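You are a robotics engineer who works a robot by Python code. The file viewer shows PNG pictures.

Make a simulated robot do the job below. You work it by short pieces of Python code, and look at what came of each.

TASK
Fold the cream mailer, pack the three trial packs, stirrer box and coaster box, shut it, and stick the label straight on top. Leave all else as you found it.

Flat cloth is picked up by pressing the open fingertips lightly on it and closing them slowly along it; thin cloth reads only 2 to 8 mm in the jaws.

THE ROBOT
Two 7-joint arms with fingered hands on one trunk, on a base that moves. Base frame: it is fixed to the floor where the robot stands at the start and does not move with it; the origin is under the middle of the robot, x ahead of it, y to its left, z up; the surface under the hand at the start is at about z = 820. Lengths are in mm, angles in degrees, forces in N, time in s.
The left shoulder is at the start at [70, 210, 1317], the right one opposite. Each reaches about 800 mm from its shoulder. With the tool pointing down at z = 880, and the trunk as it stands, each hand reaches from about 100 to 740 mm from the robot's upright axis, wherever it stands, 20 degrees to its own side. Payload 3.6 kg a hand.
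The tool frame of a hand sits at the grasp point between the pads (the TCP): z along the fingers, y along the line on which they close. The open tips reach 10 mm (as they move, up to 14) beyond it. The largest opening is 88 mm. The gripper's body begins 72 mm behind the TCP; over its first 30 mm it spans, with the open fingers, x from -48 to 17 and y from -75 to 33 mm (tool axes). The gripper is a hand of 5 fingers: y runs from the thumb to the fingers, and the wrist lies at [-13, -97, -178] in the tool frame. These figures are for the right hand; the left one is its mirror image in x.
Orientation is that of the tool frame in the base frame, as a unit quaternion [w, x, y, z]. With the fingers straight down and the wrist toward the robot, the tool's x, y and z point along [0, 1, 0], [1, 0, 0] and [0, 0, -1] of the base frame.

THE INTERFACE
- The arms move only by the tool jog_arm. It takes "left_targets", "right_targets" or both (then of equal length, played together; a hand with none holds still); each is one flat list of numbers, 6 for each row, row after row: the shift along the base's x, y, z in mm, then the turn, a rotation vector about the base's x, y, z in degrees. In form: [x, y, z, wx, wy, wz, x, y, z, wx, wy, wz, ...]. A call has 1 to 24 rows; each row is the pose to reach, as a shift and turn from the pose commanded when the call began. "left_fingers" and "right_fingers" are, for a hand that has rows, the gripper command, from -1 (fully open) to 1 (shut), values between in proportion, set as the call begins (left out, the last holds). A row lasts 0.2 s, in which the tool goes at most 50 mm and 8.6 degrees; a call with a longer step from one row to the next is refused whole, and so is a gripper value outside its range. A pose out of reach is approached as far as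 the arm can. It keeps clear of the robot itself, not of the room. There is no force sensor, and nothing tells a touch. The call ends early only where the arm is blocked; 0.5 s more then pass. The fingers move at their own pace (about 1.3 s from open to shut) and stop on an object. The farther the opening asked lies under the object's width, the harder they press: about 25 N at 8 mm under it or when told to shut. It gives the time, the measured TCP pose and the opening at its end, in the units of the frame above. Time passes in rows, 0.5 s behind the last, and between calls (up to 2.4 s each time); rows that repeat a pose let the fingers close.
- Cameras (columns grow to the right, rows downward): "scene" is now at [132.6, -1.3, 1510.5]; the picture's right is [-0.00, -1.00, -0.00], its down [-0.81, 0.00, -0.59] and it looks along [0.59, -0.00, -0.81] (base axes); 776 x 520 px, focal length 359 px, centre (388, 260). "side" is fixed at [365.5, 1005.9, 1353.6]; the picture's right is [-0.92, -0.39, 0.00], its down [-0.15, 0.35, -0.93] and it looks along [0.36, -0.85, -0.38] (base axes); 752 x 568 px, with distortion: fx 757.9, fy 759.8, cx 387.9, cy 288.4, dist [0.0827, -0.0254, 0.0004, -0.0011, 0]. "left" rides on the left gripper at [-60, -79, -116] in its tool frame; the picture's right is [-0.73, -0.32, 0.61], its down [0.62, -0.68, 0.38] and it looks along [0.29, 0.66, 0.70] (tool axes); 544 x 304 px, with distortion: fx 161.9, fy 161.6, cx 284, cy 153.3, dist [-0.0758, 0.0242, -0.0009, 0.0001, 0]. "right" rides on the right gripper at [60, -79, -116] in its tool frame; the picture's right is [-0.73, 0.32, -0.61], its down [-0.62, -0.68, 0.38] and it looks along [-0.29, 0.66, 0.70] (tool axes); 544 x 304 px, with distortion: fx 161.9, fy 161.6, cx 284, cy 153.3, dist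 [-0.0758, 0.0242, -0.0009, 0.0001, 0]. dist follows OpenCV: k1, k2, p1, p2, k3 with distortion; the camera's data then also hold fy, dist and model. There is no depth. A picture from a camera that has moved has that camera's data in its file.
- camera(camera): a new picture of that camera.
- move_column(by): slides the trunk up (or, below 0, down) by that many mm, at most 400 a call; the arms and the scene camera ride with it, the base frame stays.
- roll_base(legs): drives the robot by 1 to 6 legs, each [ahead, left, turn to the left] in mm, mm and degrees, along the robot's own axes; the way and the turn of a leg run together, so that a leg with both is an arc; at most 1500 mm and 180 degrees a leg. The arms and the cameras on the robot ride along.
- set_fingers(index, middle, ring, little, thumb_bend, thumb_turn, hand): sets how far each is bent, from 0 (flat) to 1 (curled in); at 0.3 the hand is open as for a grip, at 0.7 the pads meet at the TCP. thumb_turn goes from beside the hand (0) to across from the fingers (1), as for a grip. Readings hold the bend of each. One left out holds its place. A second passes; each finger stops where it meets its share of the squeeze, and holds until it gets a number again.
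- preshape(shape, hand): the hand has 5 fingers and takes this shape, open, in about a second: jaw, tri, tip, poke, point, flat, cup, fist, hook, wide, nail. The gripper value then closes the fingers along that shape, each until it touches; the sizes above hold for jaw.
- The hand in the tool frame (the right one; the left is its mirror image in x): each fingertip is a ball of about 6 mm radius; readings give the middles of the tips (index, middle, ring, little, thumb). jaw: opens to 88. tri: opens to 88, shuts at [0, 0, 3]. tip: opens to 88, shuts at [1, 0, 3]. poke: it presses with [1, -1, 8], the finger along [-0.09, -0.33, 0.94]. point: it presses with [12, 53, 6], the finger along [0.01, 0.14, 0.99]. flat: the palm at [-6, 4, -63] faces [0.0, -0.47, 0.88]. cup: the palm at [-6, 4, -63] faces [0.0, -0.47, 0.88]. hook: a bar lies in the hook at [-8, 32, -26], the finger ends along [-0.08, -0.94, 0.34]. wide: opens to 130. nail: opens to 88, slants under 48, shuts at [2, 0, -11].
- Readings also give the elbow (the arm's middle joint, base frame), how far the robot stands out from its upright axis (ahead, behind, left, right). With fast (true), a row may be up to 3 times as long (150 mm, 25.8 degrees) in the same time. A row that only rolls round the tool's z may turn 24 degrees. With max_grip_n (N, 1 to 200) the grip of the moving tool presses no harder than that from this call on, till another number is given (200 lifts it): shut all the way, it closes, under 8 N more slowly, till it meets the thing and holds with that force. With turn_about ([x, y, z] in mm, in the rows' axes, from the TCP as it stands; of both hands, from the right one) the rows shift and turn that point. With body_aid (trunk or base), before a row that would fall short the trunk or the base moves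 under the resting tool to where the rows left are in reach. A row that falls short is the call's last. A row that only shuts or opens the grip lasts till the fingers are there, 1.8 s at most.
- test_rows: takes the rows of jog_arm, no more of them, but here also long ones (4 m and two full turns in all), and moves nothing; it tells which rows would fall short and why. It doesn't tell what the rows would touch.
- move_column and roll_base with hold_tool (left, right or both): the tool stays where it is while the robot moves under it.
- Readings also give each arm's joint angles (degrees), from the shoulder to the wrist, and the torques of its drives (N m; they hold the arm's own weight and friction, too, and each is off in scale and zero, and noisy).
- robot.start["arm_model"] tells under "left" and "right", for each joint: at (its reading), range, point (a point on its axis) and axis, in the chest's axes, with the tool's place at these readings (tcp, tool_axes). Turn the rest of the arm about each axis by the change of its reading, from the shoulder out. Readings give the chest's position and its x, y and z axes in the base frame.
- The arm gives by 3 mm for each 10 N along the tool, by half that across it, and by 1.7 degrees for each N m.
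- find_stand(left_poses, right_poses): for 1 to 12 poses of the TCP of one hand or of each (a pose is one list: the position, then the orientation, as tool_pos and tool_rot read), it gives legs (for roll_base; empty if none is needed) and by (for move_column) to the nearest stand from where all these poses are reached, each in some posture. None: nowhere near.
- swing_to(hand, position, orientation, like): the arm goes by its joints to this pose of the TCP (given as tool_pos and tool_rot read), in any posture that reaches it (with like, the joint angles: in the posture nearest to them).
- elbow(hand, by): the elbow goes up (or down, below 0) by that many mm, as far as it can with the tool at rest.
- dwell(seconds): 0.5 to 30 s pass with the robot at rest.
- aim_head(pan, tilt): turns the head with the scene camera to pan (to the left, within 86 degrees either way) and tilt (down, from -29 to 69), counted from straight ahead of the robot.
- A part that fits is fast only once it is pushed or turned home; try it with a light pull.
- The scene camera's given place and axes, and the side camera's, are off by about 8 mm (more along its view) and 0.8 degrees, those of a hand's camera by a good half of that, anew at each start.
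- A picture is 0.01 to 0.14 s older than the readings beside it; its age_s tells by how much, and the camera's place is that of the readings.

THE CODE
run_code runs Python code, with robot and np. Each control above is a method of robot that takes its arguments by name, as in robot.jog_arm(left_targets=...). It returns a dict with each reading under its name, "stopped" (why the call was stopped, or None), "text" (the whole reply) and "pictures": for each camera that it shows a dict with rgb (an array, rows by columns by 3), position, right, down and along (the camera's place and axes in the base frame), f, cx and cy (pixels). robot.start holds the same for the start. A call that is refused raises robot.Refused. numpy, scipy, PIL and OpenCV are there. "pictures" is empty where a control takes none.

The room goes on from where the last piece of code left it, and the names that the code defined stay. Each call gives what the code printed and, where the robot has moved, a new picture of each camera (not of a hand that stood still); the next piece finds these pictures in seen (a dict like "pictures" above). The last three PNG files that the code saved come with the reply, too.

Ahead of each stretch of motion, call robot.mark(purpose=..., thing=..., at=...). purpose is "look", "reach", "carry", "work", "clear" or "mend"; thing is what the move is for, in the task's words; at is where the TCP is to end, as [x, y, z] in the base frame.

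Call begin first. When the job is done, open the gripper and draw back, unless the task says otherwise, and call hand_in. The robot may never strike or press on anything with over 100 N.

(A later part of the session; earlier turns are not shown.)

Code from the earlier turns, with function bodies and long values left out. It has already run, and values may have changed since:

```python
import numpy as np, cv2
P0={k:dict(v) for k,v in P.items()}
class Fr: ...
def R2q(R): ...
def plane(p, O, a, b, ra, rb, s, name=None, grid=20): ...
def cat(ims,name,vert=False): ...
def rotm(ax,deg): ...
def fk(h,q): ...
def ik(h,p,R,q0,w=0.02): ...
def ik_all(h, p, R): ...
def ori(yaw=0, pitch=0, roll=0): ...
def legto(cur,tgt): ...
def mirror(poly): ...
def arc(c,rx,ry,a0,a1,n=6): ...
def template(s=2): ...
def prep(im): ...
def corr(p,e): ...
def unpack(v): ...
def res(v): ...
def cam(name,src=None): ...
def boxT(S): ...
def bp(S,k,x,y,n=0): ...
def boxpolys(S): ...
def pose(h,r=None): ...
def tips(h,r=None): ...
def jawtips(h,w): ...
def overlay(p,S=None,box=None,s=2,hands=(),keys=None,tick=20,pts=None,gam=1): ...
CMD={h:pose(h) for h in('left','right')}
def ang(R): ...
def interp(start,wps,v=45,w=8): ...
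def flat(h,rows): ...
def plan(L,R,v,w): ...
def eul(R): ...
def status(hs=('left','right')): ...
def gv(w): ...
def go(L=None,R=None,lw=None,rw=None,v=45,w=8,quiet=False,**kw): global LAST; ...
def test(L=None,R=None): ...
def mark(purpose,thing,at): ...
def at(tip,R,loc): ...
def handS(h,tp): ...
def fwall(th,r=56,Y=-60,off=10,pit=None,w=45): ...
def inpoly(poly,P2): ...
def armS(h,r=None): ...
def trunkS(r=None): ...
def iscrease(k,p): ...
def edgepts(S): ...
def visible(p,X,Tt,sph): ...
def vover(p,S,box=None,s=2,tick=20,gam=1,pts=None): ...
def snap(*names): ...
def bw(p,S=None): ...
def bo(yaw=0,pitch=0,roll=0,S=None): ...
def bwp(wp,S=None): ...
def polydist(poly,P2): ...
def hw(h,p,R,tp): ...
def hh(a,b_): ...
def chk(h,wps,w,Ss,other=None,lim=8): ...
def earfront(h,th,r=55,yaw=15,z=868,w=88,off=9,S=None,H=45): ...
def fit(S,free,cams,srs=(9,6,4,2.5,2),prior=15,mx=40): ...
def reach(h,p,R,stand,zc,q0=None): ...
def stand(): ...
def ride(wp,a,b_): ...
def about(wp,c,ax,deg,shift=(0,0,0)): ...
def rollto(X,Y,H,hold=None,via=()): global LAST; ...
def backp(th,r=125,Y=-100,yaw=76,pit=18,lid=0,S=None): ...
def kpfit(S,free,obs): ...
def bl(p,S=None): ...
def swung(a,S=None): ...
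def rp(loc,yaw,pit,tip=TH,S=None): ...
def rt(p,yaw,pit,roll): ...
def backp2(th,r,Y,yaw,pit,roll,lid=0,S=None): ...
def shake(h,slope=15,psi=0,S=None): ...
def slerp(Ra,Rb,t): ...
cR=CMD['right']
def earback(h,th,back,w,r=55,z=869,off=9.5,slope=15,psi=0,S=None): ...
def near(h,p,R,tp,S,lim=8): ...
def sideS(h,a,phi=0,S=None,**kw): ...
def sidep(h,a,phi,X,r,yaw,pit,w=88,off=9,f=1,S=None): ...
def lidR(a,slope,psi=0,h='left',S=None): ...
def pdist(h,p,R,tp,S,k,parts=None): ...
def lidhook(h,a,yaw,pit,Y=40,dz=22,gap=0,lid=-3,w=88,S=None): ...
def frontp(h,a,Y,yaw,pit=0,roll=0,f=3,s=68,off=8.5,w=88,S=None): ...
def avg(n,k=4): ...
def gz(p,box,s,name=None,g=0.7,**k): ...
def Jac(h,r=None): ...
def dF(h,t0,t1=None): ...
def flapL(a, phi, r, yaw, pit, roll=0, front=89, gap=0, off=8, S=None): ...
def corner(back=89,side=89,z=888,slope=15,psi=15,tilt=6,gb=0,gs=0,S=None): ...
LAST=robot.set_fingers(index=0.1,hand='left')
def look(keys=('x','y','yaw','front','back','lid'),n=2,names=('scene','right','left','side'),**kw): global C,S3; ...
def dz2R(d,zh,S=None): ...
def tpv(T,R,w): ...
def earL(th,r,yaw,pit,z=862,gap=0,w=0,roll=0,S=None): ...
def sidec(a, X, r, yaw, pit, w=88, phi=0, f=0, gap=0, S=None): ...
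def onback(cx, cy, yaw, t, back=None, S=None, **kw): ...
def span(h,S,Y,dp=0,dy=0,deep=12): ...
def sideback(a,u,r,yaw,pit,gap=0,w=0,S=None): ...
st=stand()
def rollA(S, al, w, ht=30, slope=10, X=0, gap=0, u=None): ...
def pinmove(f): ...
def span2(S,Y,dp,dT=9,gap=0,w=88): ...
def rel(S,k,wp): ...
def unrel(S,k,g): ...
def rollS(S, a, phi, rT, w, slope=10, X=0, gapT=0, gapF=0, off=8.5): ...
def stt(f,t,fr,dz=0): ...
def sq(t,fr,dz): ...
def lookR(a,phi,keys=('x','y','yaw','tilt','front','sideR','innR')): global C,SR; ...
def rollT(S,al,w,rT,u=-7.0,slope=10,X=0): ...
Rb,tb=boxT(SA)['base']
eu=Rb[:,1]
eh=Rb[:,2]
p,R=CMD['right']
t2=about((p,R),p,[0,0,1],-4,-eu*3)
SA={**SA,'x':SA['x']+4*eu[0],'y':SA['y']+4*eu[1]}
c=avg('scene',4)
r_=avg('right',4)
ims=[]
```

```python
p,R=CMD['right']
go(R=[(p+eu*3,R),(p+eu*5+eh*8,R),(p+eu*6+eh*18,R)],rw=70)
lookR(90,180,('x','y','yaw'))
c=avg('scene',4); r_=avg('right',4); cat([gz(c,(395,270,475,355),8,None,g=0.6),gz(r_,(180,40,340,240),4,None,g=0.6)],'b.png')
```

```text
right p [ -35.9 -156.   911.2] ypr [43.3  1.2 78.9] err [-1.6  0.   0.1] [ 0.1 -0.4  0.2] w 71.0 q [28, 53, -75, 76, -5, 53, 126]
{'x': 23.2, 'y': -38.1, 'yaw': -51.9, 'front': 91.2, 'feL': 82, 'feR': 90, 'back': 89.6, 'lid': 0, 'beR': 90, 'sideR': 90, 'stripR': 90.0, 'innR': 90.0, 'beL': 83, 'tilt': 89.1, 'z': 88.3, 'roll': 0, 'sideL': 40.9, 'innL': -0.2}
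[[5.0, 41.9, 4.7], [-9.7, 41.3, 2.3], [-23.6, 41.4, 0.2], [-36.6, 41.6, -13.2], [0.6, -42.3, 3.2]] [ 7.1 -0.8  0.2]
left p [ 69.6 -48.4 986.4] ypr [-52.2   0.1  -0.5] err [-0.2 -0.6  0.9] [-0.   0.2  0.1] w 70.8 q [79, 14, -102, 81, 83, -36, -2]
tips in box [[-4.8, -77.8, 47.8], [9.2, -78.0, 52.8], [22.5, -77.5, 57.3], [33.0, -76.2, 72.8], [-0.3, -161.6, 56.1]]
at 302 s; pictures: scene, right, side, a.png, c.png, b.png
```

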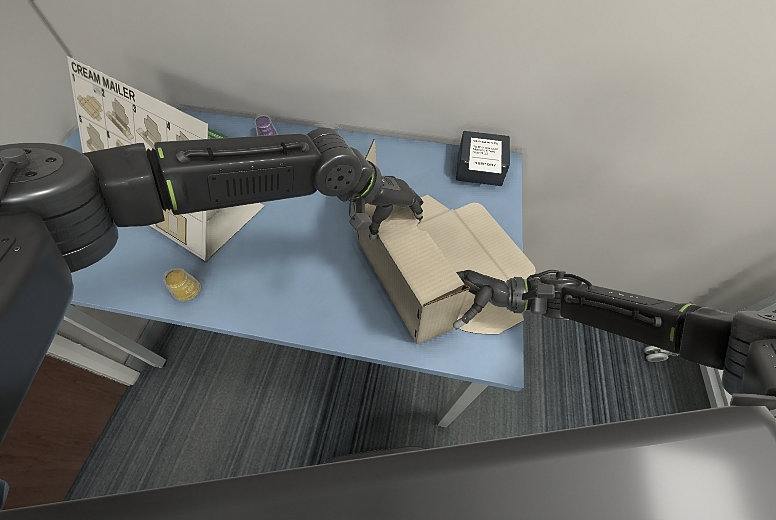

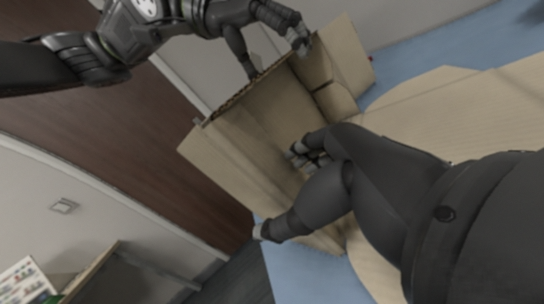

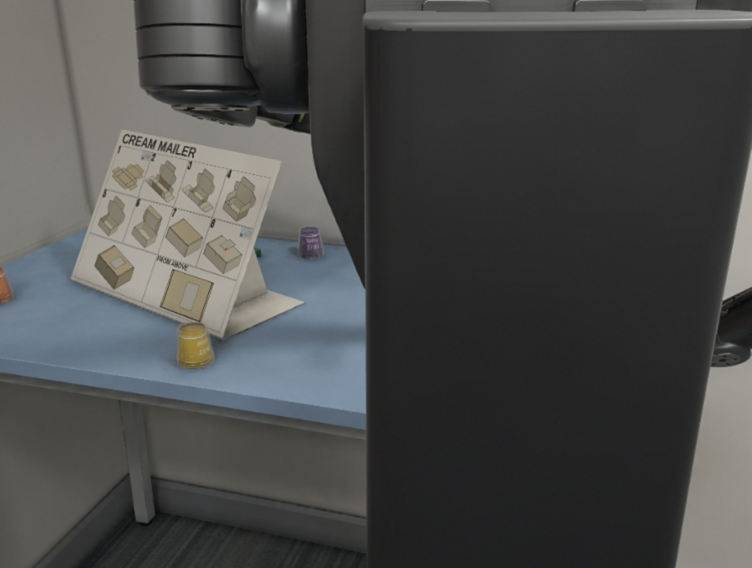

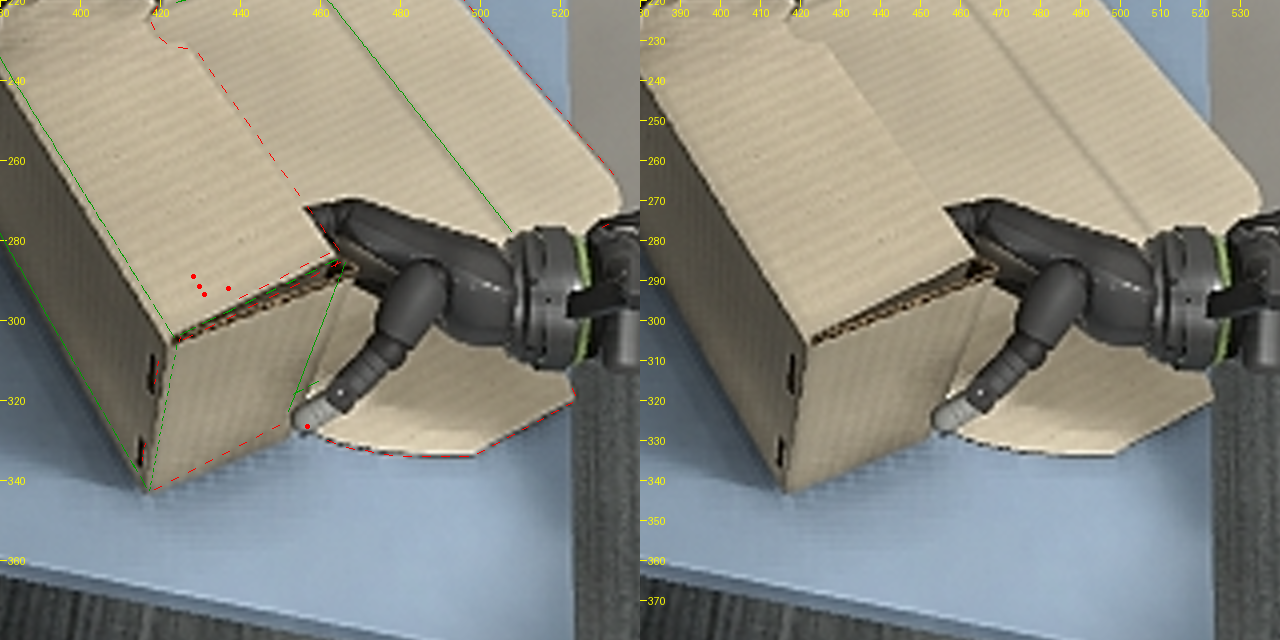

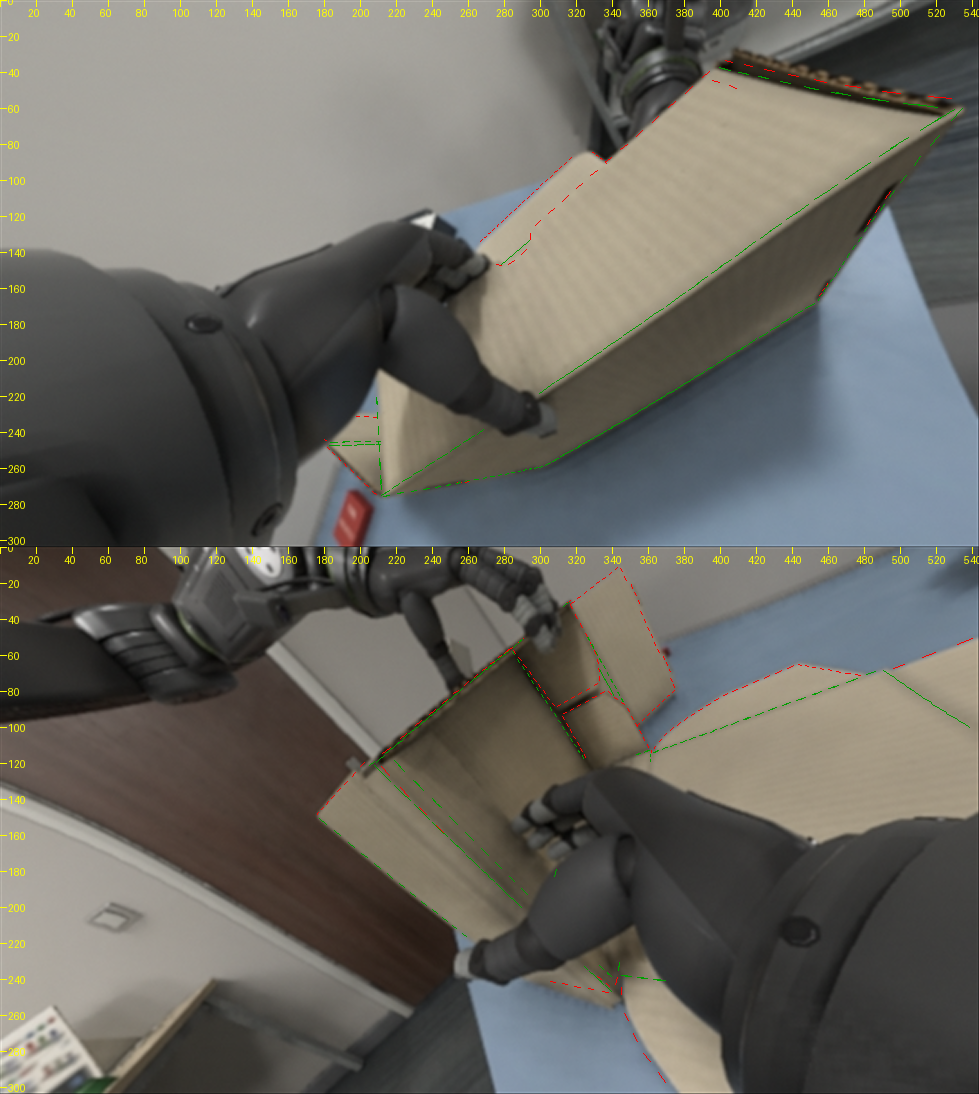

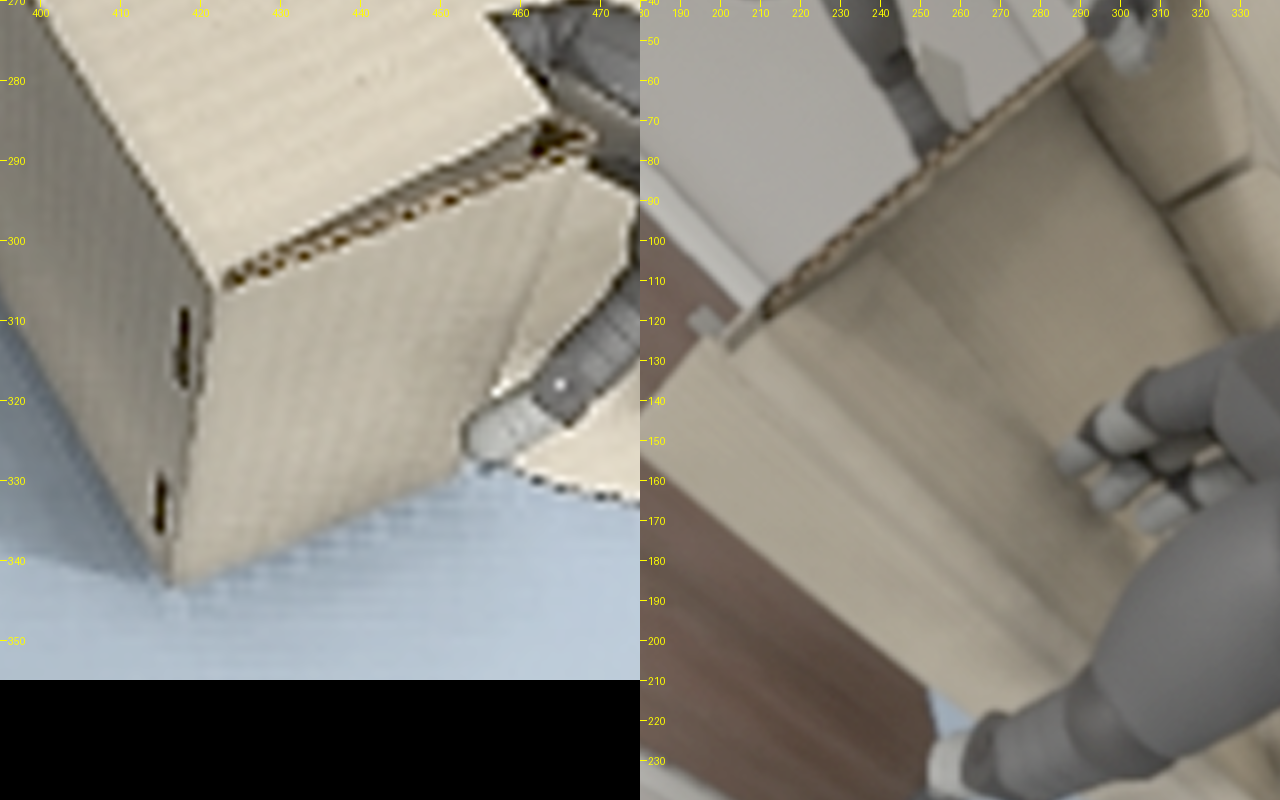

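```python
SA={**SA,'x':23.2,'y':-38.1,'yaw':-51.9}
def rollC(S,al,u,h,slope=8,X=0):
    p,R=rollA(S,al,0,slope=slope); return bp(S,'base',X,-132.5+u,h),R
a1=rollC(SA,-6,14,34); a2=rollC(SA,-6,10.5,24)
chk('right',[a1,a2],[44,24],[sideS('right',88,152,SA),sideS('right',90,167,SA)],lim=8)
mark('work','cream mailer, right side roll',a2[0])
go(R=[(*a1,7)],rw=44,max_grip_n=8,quiet=True); print(np.round(LAST['right_fingertips'],1).tolist())
go(R=[(*a2,5),a2],rw=0,max_grip_n=8)
def peek(name='b.png'):
    global cS,cR,cL
    cS=avg('scene',6); cR=avg('right',4); cL=avg('left',4)
    cat([gz(cS,(400,270,480,350),7,None,g=0.5),gz(cR,(180,60,300,180),4.6,None,g=0.6),gz(cL,(440,60,530,180),4.6,None,g=0.45)],name)
    Rb,tb=boxT(SA)['base']; T=(tips('right')-tb)@Rb; print('w',LAST['right_width'],'tips',T.round(1).tolist(),'gap',(T[:3,1]-T[4,1]).round(1)); status(['left'])
peek()
```

```text
0 [ -49 -138  910] ['sideR:thumb-1', 'stripR:thumb-1', 'innR:index--1'] | hands index/index 101
1 [ -58 -132  910] ['feR:thumb-3', 'beR:thumb-3', 'sideR:thumb--1', 'stripR:thumb--1', 'innR:index--0'] | hands index/index 109
[[4.9, 28.1, 2.5], [-9.3, 27.4, 3.0], [-23.6, 25.1, 0.1], [-35.3, 27.9, -10.1], [-1.0, -25.9, 2.2]]
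right p [ -57.  -131.3  909.4] ypr [47.1  2.8 80.6] err [ 1.   1.  -0.8] [ 0.  -0.7  0.2] w 35.2 q [27, 51, -76, 78, -6, 51, 125]
w 35.2 tips [[-3.9, -94.1, 17.7], [11.1, -94.8, 20.2], [23.8, -98.2, 24.9], [35.6, -97.9, 37.3], [0.9, -138.6, 23.9]] gap [44.5 43.9 40.4]
left p [ 69.5 -48.3 986.4] ypr [-52.7  -0.1  -0.4] err [-0.3 -0.6  0.9] [ 0.1  0.3 -0.3] w 70.1 q [78, 14, -102, 81, 83, -36, -3]
at 305 s; pictures: scene, right, side, b.png
```

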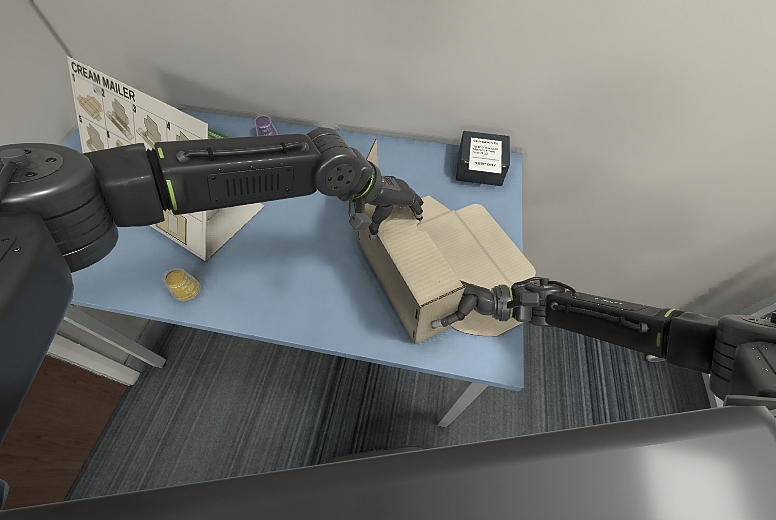

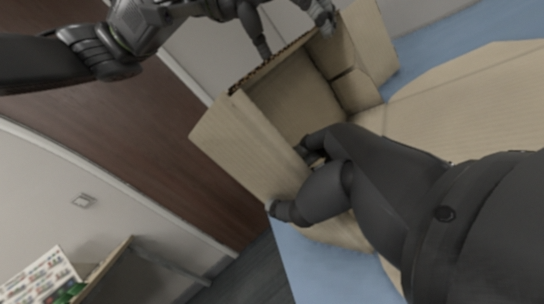

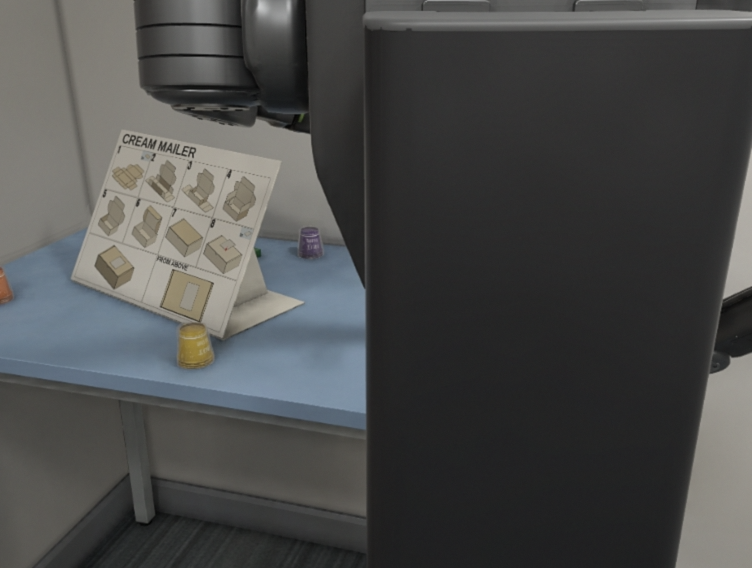

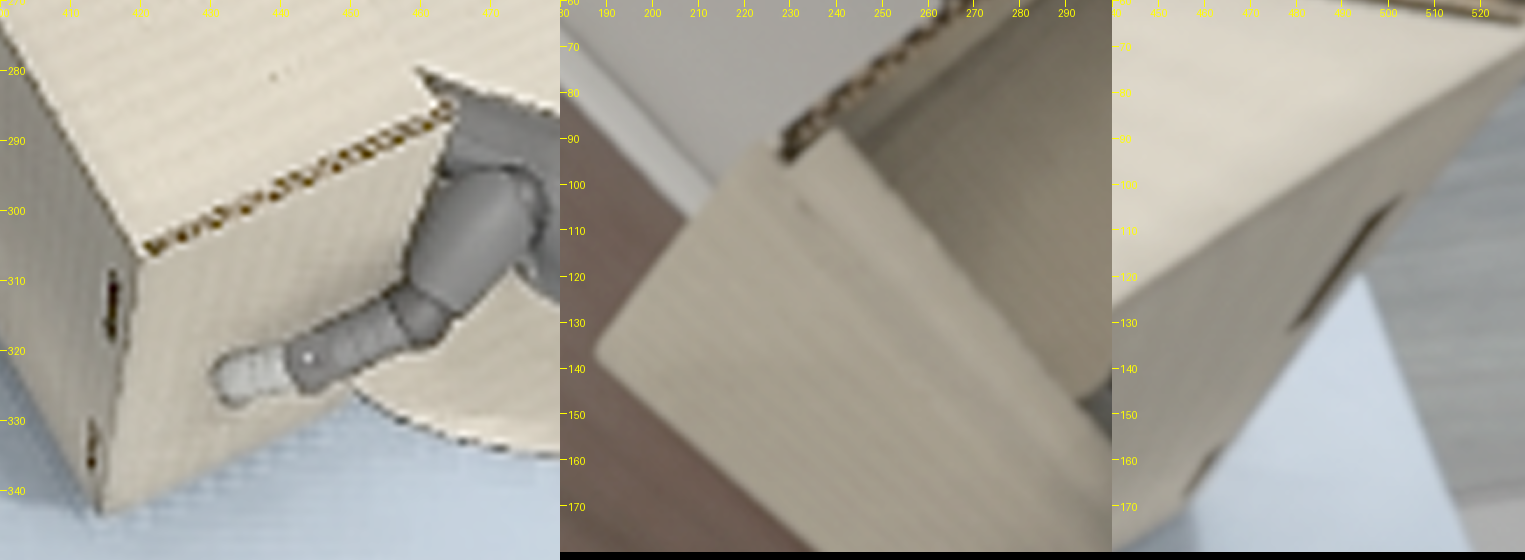

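```python
a3=rollC(SA,-4,8,24)
go(R=[a3,a3,a3],rw=0,max_grip_n=15)
peek()
```

```text
right p [ -61.4 -135.4  910.4] ypr [44.5  2.3 80.6] err [-1.4 -1.6  0.2] [-0.  -0.6  0.1] w 18.3 q [25, 52, -75, 80, -4, 50, 123]
w 18.3 tips [[-4.6, -112.0, 21.0], [10.4, -111.5, 23.0], [22.8, -109.3, 27.3], [32.7, -107.5, 38.1], [0.3, -134.1, 24.5]] gap [22.2 22.6 24.8]
left p [ 70.2 -47.2 987.7] ypr [-52.3   0.1  -0.3] err [0.4 0.5 2.2] [0.  0.1 0. ] w 70.0 q [78, 14, -102, 80, 83, -36, -3]
at 306 s; pictures: scene, right, side, b.png
```

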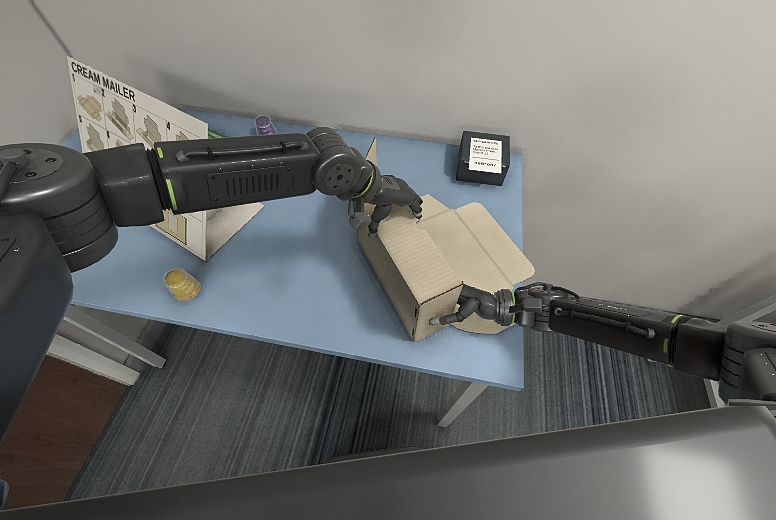

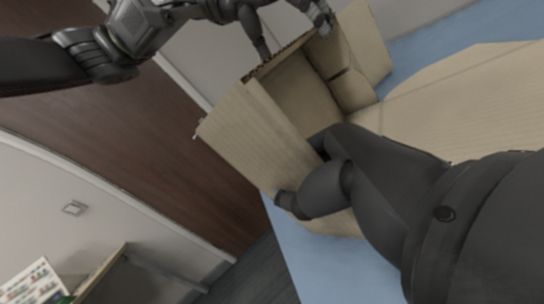

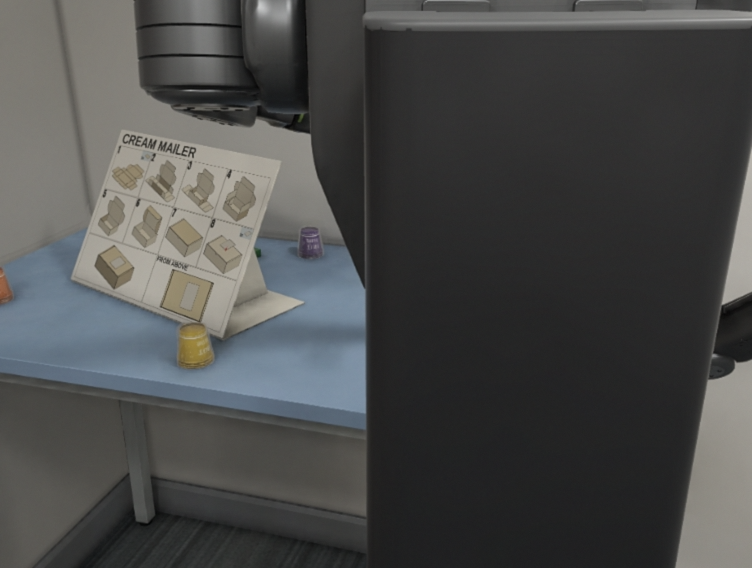

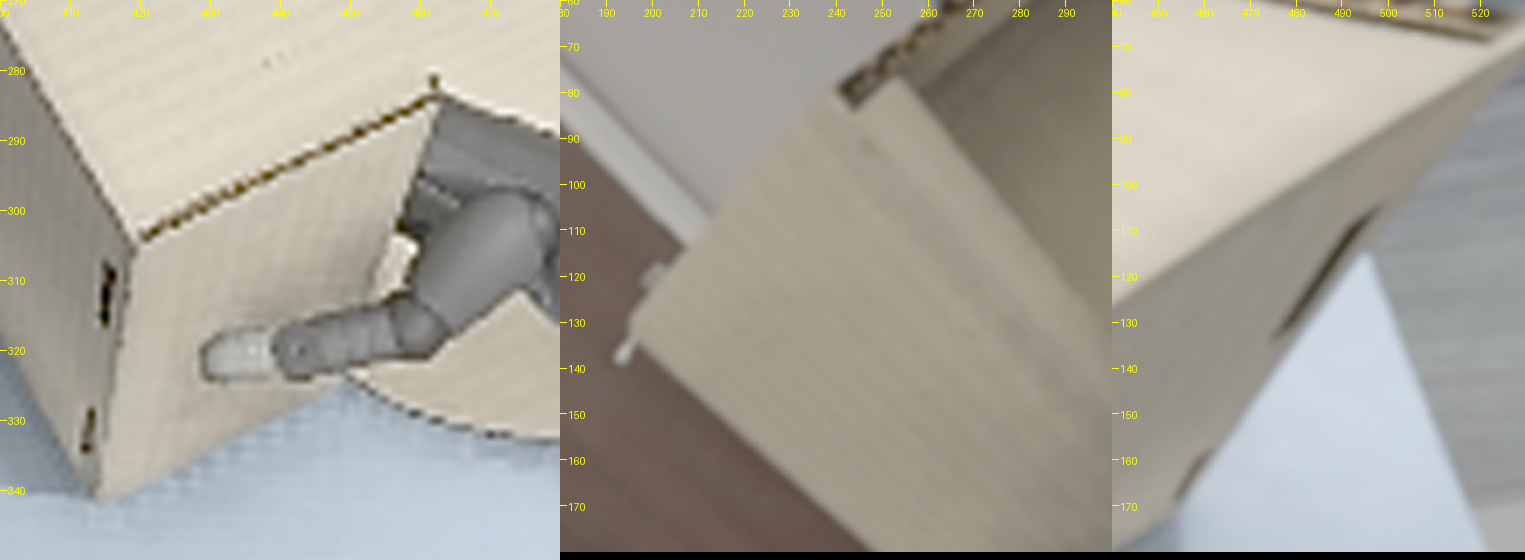

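```python
a4=rollC(SA,-3,3.5,23.5)
go(R=[a4,a4,a4],rw=0,max_grip_n=18)
peek()
```

```text
right p [ -65.  -137.5  909.5] ypr [43.2  1.9 80.7] err [-1.2 -1.3 -0.7] [-0.1 -0.5  0.2] w 15.4 q [24, 53, -74, 81, -3, 49, 122]
w 15.4 tips [[-3.8, -116.9, 20.7], [10.2, -117.2, 22.6], [22.8, -116.4, 26.0], [34.5, -115.1, 38.1], [0.2, -134.3, 23.8]] gap [17.4 17.1 17.9]
left p [ 70.1 -47.1 988. ] ypr [-52.3   0.   -0.4] err [0.4 0.6 2.5] [0.1 0.2 0. ] w 72.1 q [78, 14, -102, 80, 84, -37, -3]
at 307 s; pictures: scene, side, b.png
```

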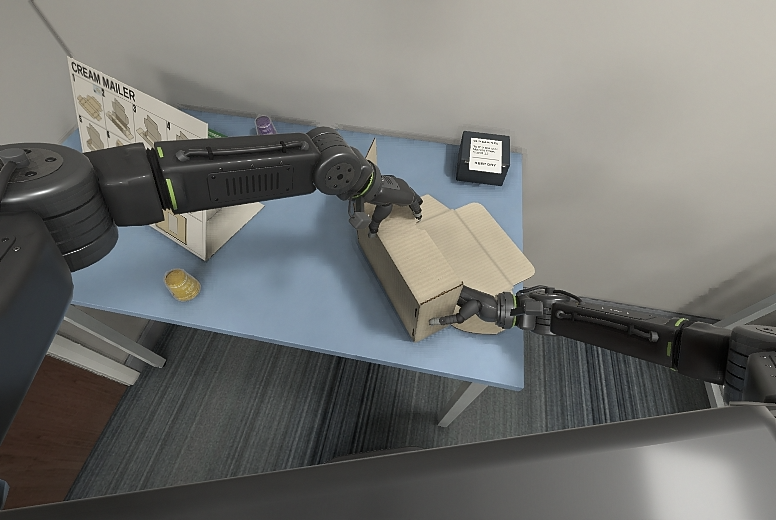

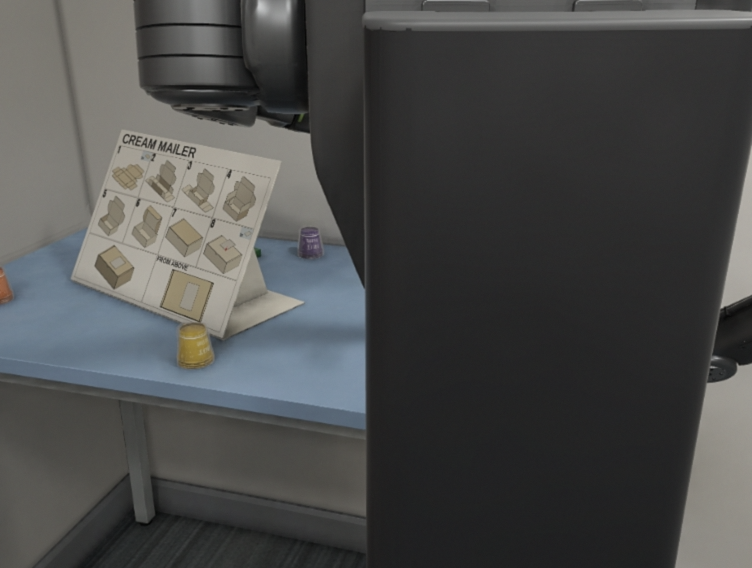

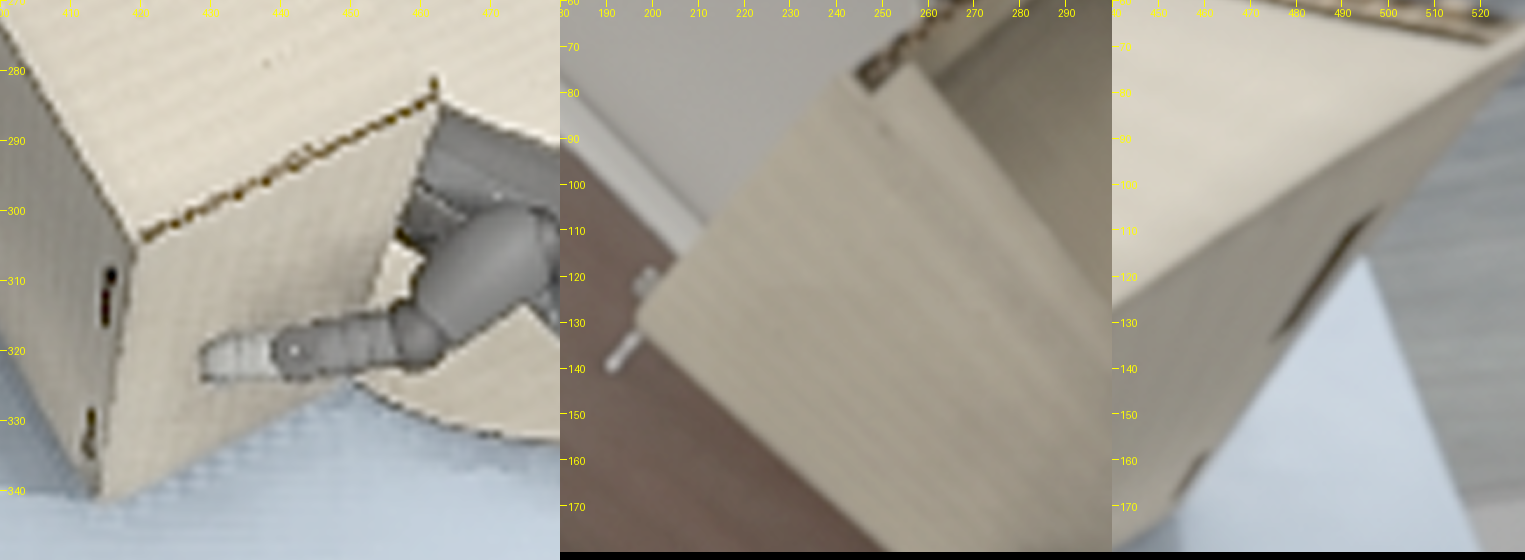

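```python
sd=avg('side',8)
gz(sd,(95,150,275,290),7,'a.png',g=1.2)
print(type(P0),P0.keys() if isinstance(P0,dict) else None)
for k,v in P0.items():
    print(k,v['position'].round())
gz(P0['scene'],(0,0,776,520),1.8,'b.png',g=1,tick=50)
```

```text
<class 'dict'> dict_keys(['scene', 'right', 'left', 'side'])
scene [ 133.   -1. 1510.]
right [ 381. -282. 1089.]
left [ 439.   92. 1039.]
side [ 366. 1006. 1354.]
at 307 s; pictures: a.png, b.png
```

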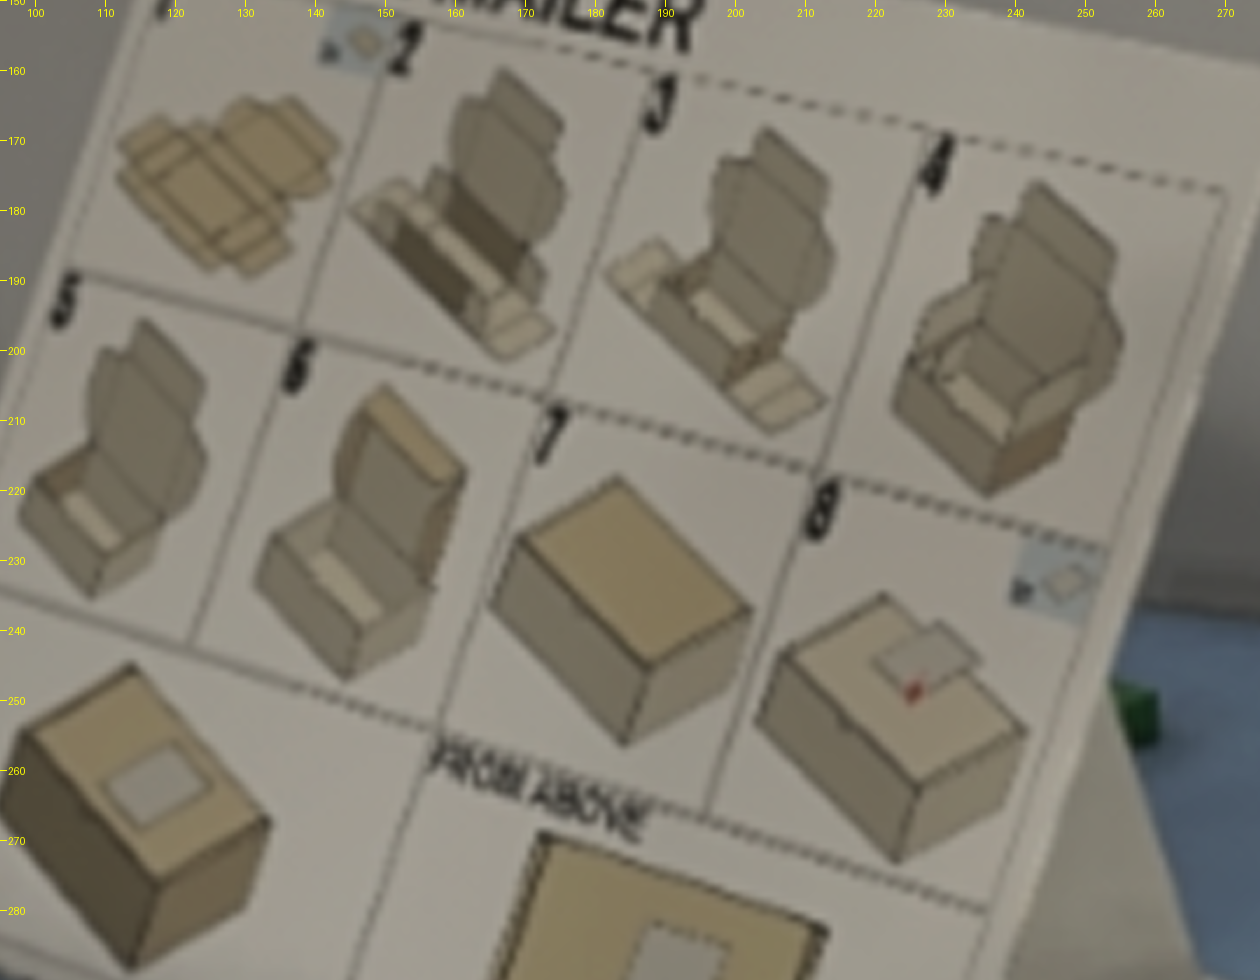

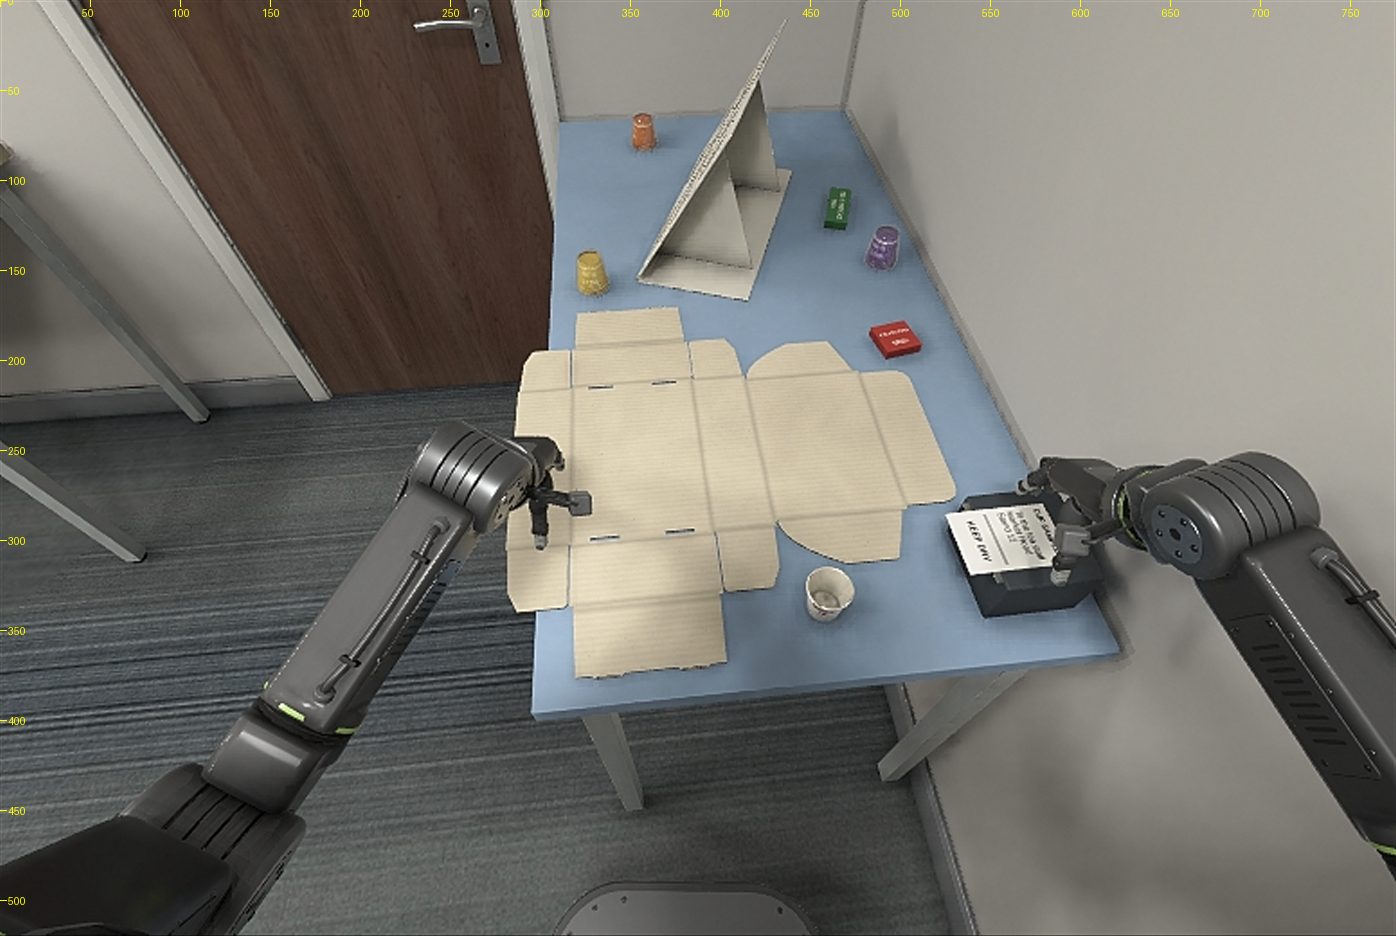

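```python
C={k:avg(k,2) for k in('scene','left','right')}
SQ=fit(sideS('right',90,180,{**SA,'x':SA['x']+4*eu[0],'y':SA['y']+4*eu[1]}),['x','y','yaw','tilt'],[C['scene'],C['left'],C['right']]); SQ['back']=89.5; print(SQ)
cc=bp(SQ,'base',87,0,0); print(cc)
gL=rel(SQ,'base',CMD['left']); gR=rel(SQ,'base',CMD['right'])
def tipS(f,dz=0,t=None):
    tt=SQ['tilt']+(32-SQ['tilt'])*min(1,f*1.25) if t is None else t; g=f**1.6
    S=onback(cc[0]+(92-cc[0])*f,cc[1]+(-72-cc[1])*f,SQ['yaw']+(9-SQ['yaw'])*g,tt,back=89.5,S=SQ,lid=0); S['z']+=dz+(cc[2]-824); return S
fs=np.linspace(0,1,15)[1:]
TS=[tipS(f,4 if f<1 else 0) for f in fs]
LT=[unrel(S,'base',gL) for S in TS]; RT=[unrel(S,'base',gR) for S in TS]
qL=LAST['left_joint angles']; qR=LAST['right_joint angles']
for S,l,r_ in zip(TS,LT,RT):
    a,qL=reach('left',*l,st,1316,qL); b,qR=reach('right',*r_,st,1316,qR)
    print(round(S['tilt']),round(S['yaw']),l[0].round(),round(a),qL,'|',r_[0].round(),round(b),qR)
rE=unrel(tipS(1,0,0),'base',gR); print(rE[0],eul(rE[1]),reach('right',*rE,st,1316,qR))
test(L=LT,R=RT)
```

```text
{'x': 24.5, 'y': -34.8, 'yaw': -52.2, 'front': 91.2, 'feL': 82, 'feR': 90, 'back': 89.5, 'lid': 0, 'beR': 90, 'sideR': 90, 'stripR': 90.0, 'innR': 90.0, 'beL': 83, 'tilt': 89.2, 'z': 88.3, 'roll': 0, 'sideL': 40.9, 'innL': -0.2}
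[ 25.24 -35.76 822.81]
84 -51 [ 66. -38. 991.] 37 [64, 19, -83, 85, 70, -44, -6] | [ -62. -134.  915.] 38 [35, 56, -87, 86, 4, 43, 118]
79 -49 [ 61. -28. 992.] 40 [59, 23, -78, 89, 66, -41, -6] | [ -60. -133.  916.] 42 [39, 57, -90, 89, 0, 39, 119]
74 -47 [ 55. -19. 992.] 43 [53, 26, -73, 94, 62, -38, -5] | [ -56. -134.  916.] 45 [43, 58, -94, 91, -5, 36, 122]
69 -44 [ 48. -11. 991.] 46 [46, 29, -67, 97, 56, -35, -4] | [ -52. -136.  916.] 47 [48, 59, -97, 92, -11, 34, 125]
64 -40 [ 39.  -4. 988.] 43 [38, 31, -62, 101, 49, -31, -2] | [ -48. -139.  915.] 43 [53, 59, -100, 93, -18, 33, 129]
59 -36 [ 29.   2. 984.] 40 [30, 31, -57, 104, 40, -27, 1] | [ -43. -144.  913.] 39 [56, 58, -102, 93, -25, 33, 133]
53 -32 [ 18.   4. 979.] 37 [22, 32, -54, 107, 27, -21, 10] | [ -38. -149.  911.] 36 [59, 58, -103, 93, -33, 34, 136]
48 -27 [  6.   4. 972.] 36 [16, 32, -53, 108, 0, -16, 33] | [ -31. -156.  908.] 34 [60, 58, -102, 93, -41, 36, 138]
43 -22 [ -6.   1. 965.] 36 [8, 29, -49, 108, -32, -13, 57] | [ -24. -164.  904.] 33 [59, 57, -99, 92, -49, 39, 139]
38 -16 [-18.  -6. 956.] 38 [-5, 18, -39, 106, -60, -7, 71] | [ -15. -173.  899.] 35 [58, 57, -96, 91, -55, 42, 137]
33 -11 [-30. -16. 946.] 42 [7, 27, -62, 102, -90, -35, 110] | [  -4. -183.  895.] 36 [57, 56, -94, 90, -60, 45, 133]
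32 -4 [-32. -30. 944.] 40 [4, 21, -62, 100, -92, -41, 106] | [  13. -194.  893.] 30 [60, 54, -95, 83, -57, 51, 125]
32 2 [-31. -46. 944.] 35 [0, 14, -61, 97, -94, -46, 101] | [  32. -204.  893.] 24 [64, 50, -100, 75, -51, 57, 115]
32 9 [-28. -63. 940.] 30 [-2, 7, -60, 92, -98, -51, 100] | [  53. -212.  889.] 17 [68, 44, -105, 64, -45, 64, 104]
[  26.7  -215.91  847.29] [99.47 -3.33 -8.09] (np.float64(44.51611530568079), [35, 59, -72, 95, -92, 36, 115])
every row is in reach
left fingertips at the last pose, as now bent (base frame): [[600.0, 67.0, 976.0], [612.0, 74.0, 970.0], [626.0, 79.0, 976.0], [636.0, 93.0, 983.0], [592.0, 116.0, 902.0]]
right fingertips at the last pose, as now bent (base frame): [[471.0, 3.0, 889.0], [474.0, -9.0, 883.0], [478.0, -22.0, 879.0], [484.0, -36.0, 884.0], [455.0, -7.0, 888.0]]
at 307 s; pictures: scene, side
```

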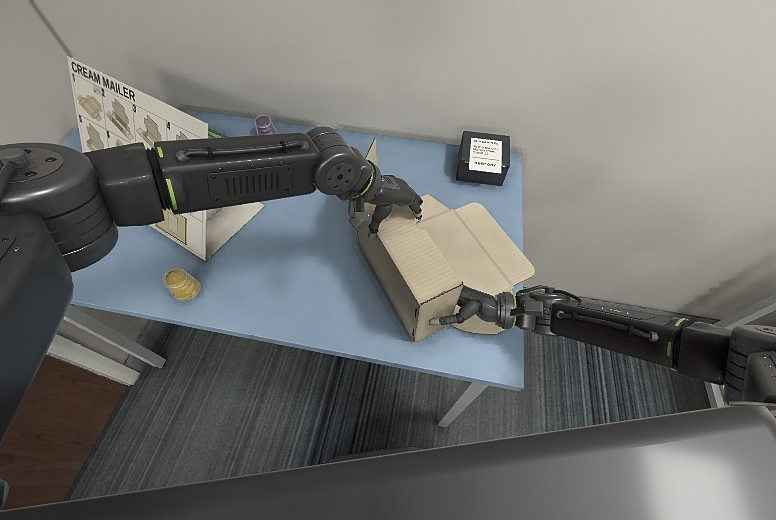

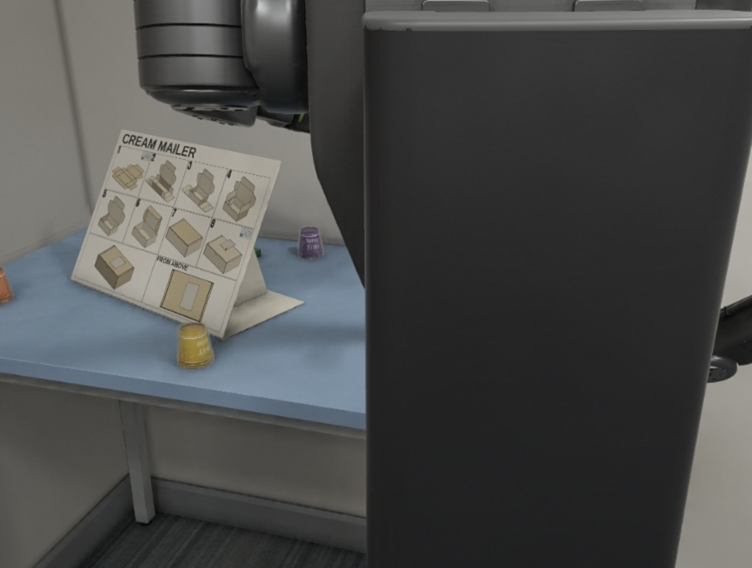

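```python
def tipS(f,dz=0,t=None):
    tt=SQ['tilt']+(30-SQ['tilt'])*min(1,f*1.35) if t is None else t; g=np.clip((f-0.33)/0.67,0,1)**1.15
    S=onback(cc[0]+(90-cc[0])*g,cc[1]+(-72-cc[1])*g,SQ['yaw']+(9-SQ['yaw'])*g,tt,back=89.5,S=SQ,lid=0); S['z']+=dz+(cc[2]-824); return S
fs=np.linspace(0,1,17)[1:]
TS=[tipS(f,0 if f<0.25 or f==1 else 3) for f in fs]
def dbox(P,lo,hi): return np.linalg.norm(np.maximum(np.maximum(np.array(lo)-P,P-np.array(hi)),0),axis=1).min()
for S in TS:
    P=np.concatenate([edgepts({**S,'lid':l})[0] for l in(0,-10)])
    print(round(S['tilt']),round(S['yaw']),'label',dbox(P,(341,-275,820),(480,-140,900)).round(),'card',dbox(P,(20,300,820),(330,760,1090)).round(),'minX',P[:,0].min().round())
LT=[unrel(S,'base',gL) for S in TS]; RT=[unrel(S,'base',gR) for S in TS]
qL=LAST['left_joint angles']; qR=LAST['right_joint angles']; o=[]
for S,l,r_ in zip(TS,LT,RT):
    a,qL=reach('left',*l,st,1316,qL); b,qR=reach('right',*r_,st,1316,qR); o.append((round(a),round(b)))
print(o); print(len(interp(CMD['left'],LT)),len(interp(CMD['right'],RT)))
test(L=LT,R=RT)
```

```text
84 -52 label 45.0 card 241.0 minX -90.0
79 -52 label 45.0 card 229.0 minX -99.0
74 -52 label 46.0 card 217.0 minX -108.0
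69 -52 label 49.0 card 206.0 minX -116.0
64 -52 label 55.0 card 195.0 minX -125.0
59 -49 label 62.0 card 176.0 minX -129.0
54 -45 label 74.0 card 151.0 minX -130.0
49 -40 label 97.0 card 129.0 minX -131.0
44 -34 label 127.0 card 111.0 minX -131.0
39 -28 label 152.0 card 98.0 minX -129.0
34 -22 label 171.0 card 90.0 minX -125.0
30 -16 label 185.0 card 88.0 minX -118.0
30 -10 label 178.0 card 95.0 minX -101.0
30 -4 label 170.0 card 104.0 minX -83.0
30 2 label 155.0 card 111.0 minX -73.0
30 9 label 132.0 card 114.0 minX -79.0
[(37, 39), (39, 47), (42, 47), (45, 42), (47, 38), (45, 36), (42, 28), (40, 21), (39, 17), (39, 17), (40, 19), (43, 21), (44, 34), (41, 32), (35, 26), (27, 19)]
16 16
every row is in reach
left fingertips at the last pose, as now bent (base frame): [[598.0, 74.0, 972.0], [611.0, 81.0, 966.0], [624.0, 86.0, 973.0], [634.0, 100.0, 979.0], [591.0, 121.0, 897.0]]
right fingertips at the last pose, as now bent (base frame): [[470.0, 7.0, 886.0], [473.0, -5.0, 881.0], [478.0, -18.0, 878.0], [483.0, -32.0, 883.0], [454.0, -3.0, 886.0]]
at 307 s; pictures: scene, side
```

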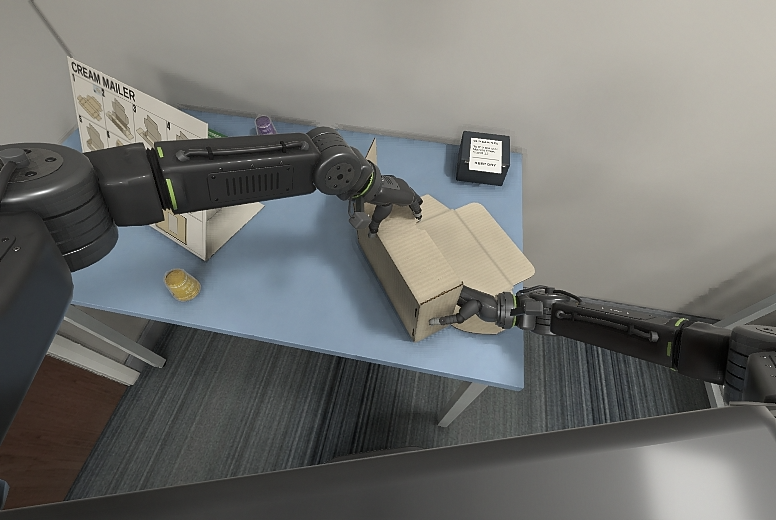

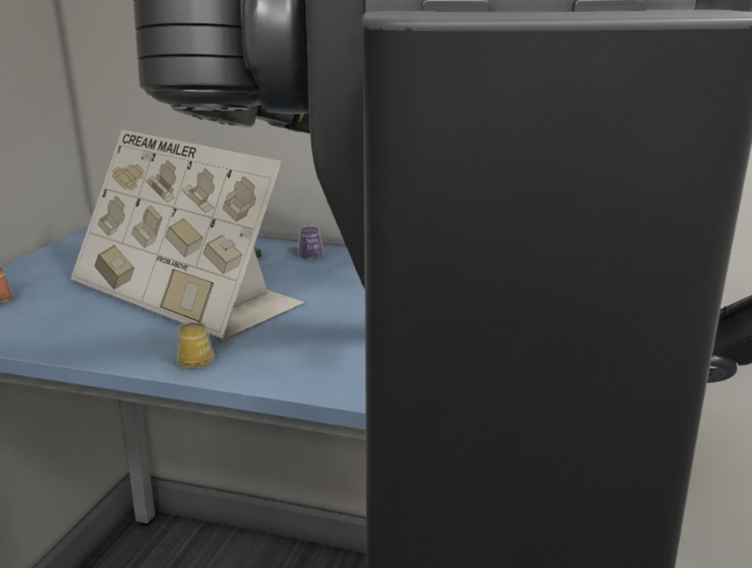

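```python
mark('carry','cream mailer',RT[-1][0])
go(L=LT[:9],R=RT[:9])
print(np.round(LAST['left_fingertips'],1).tolist(),np.round(LAST['right_fingertips'],1).tolist())
C={k:avg(k,2) for k in('scene','left','right')}
vover(C['scene'],TS[8],(220,100,560,420),3).save('a.png')
cat([vover(C['left'],TS[8],None,1.8),vover(C['right'],TS[8],None,1.8)],'c.png',True)
```

```text
left p [-13.7  27.7 966.1] ypr [-34.6  45.3   0.1] err [-0.1  1.3  0.7] [ 0.  -0.2 -0.2] w 71.9 q [49, 45, -97, 105, 99, 24, -44]
right p [ -68.6 -132.2  903.4] ypr [57.1 -2.7 36.2] err [-2.5 -1.2 -0.2] [ 0.2 -0.1  0.4] w 13.3 q [72, 56, -124, 106, -35, 12, 138]
[[-5.7, 42.9, 3.9], [8.7, 35.5, 3.5], [22.3, 40.0, 0.1], [36.5, 40.2, -12.6], [-0.3, -46.4, 1.8]] [[5.8, 13.0, 1.8], [-9.0, 13.4, 1.8], [-22.4, 12.9, -1.0], [-35.3, 13.8, -10.4], [0.7, -3.7, 1.1]]
at 309 s; pictures: scene, right, left, side, a.png, c.png
```

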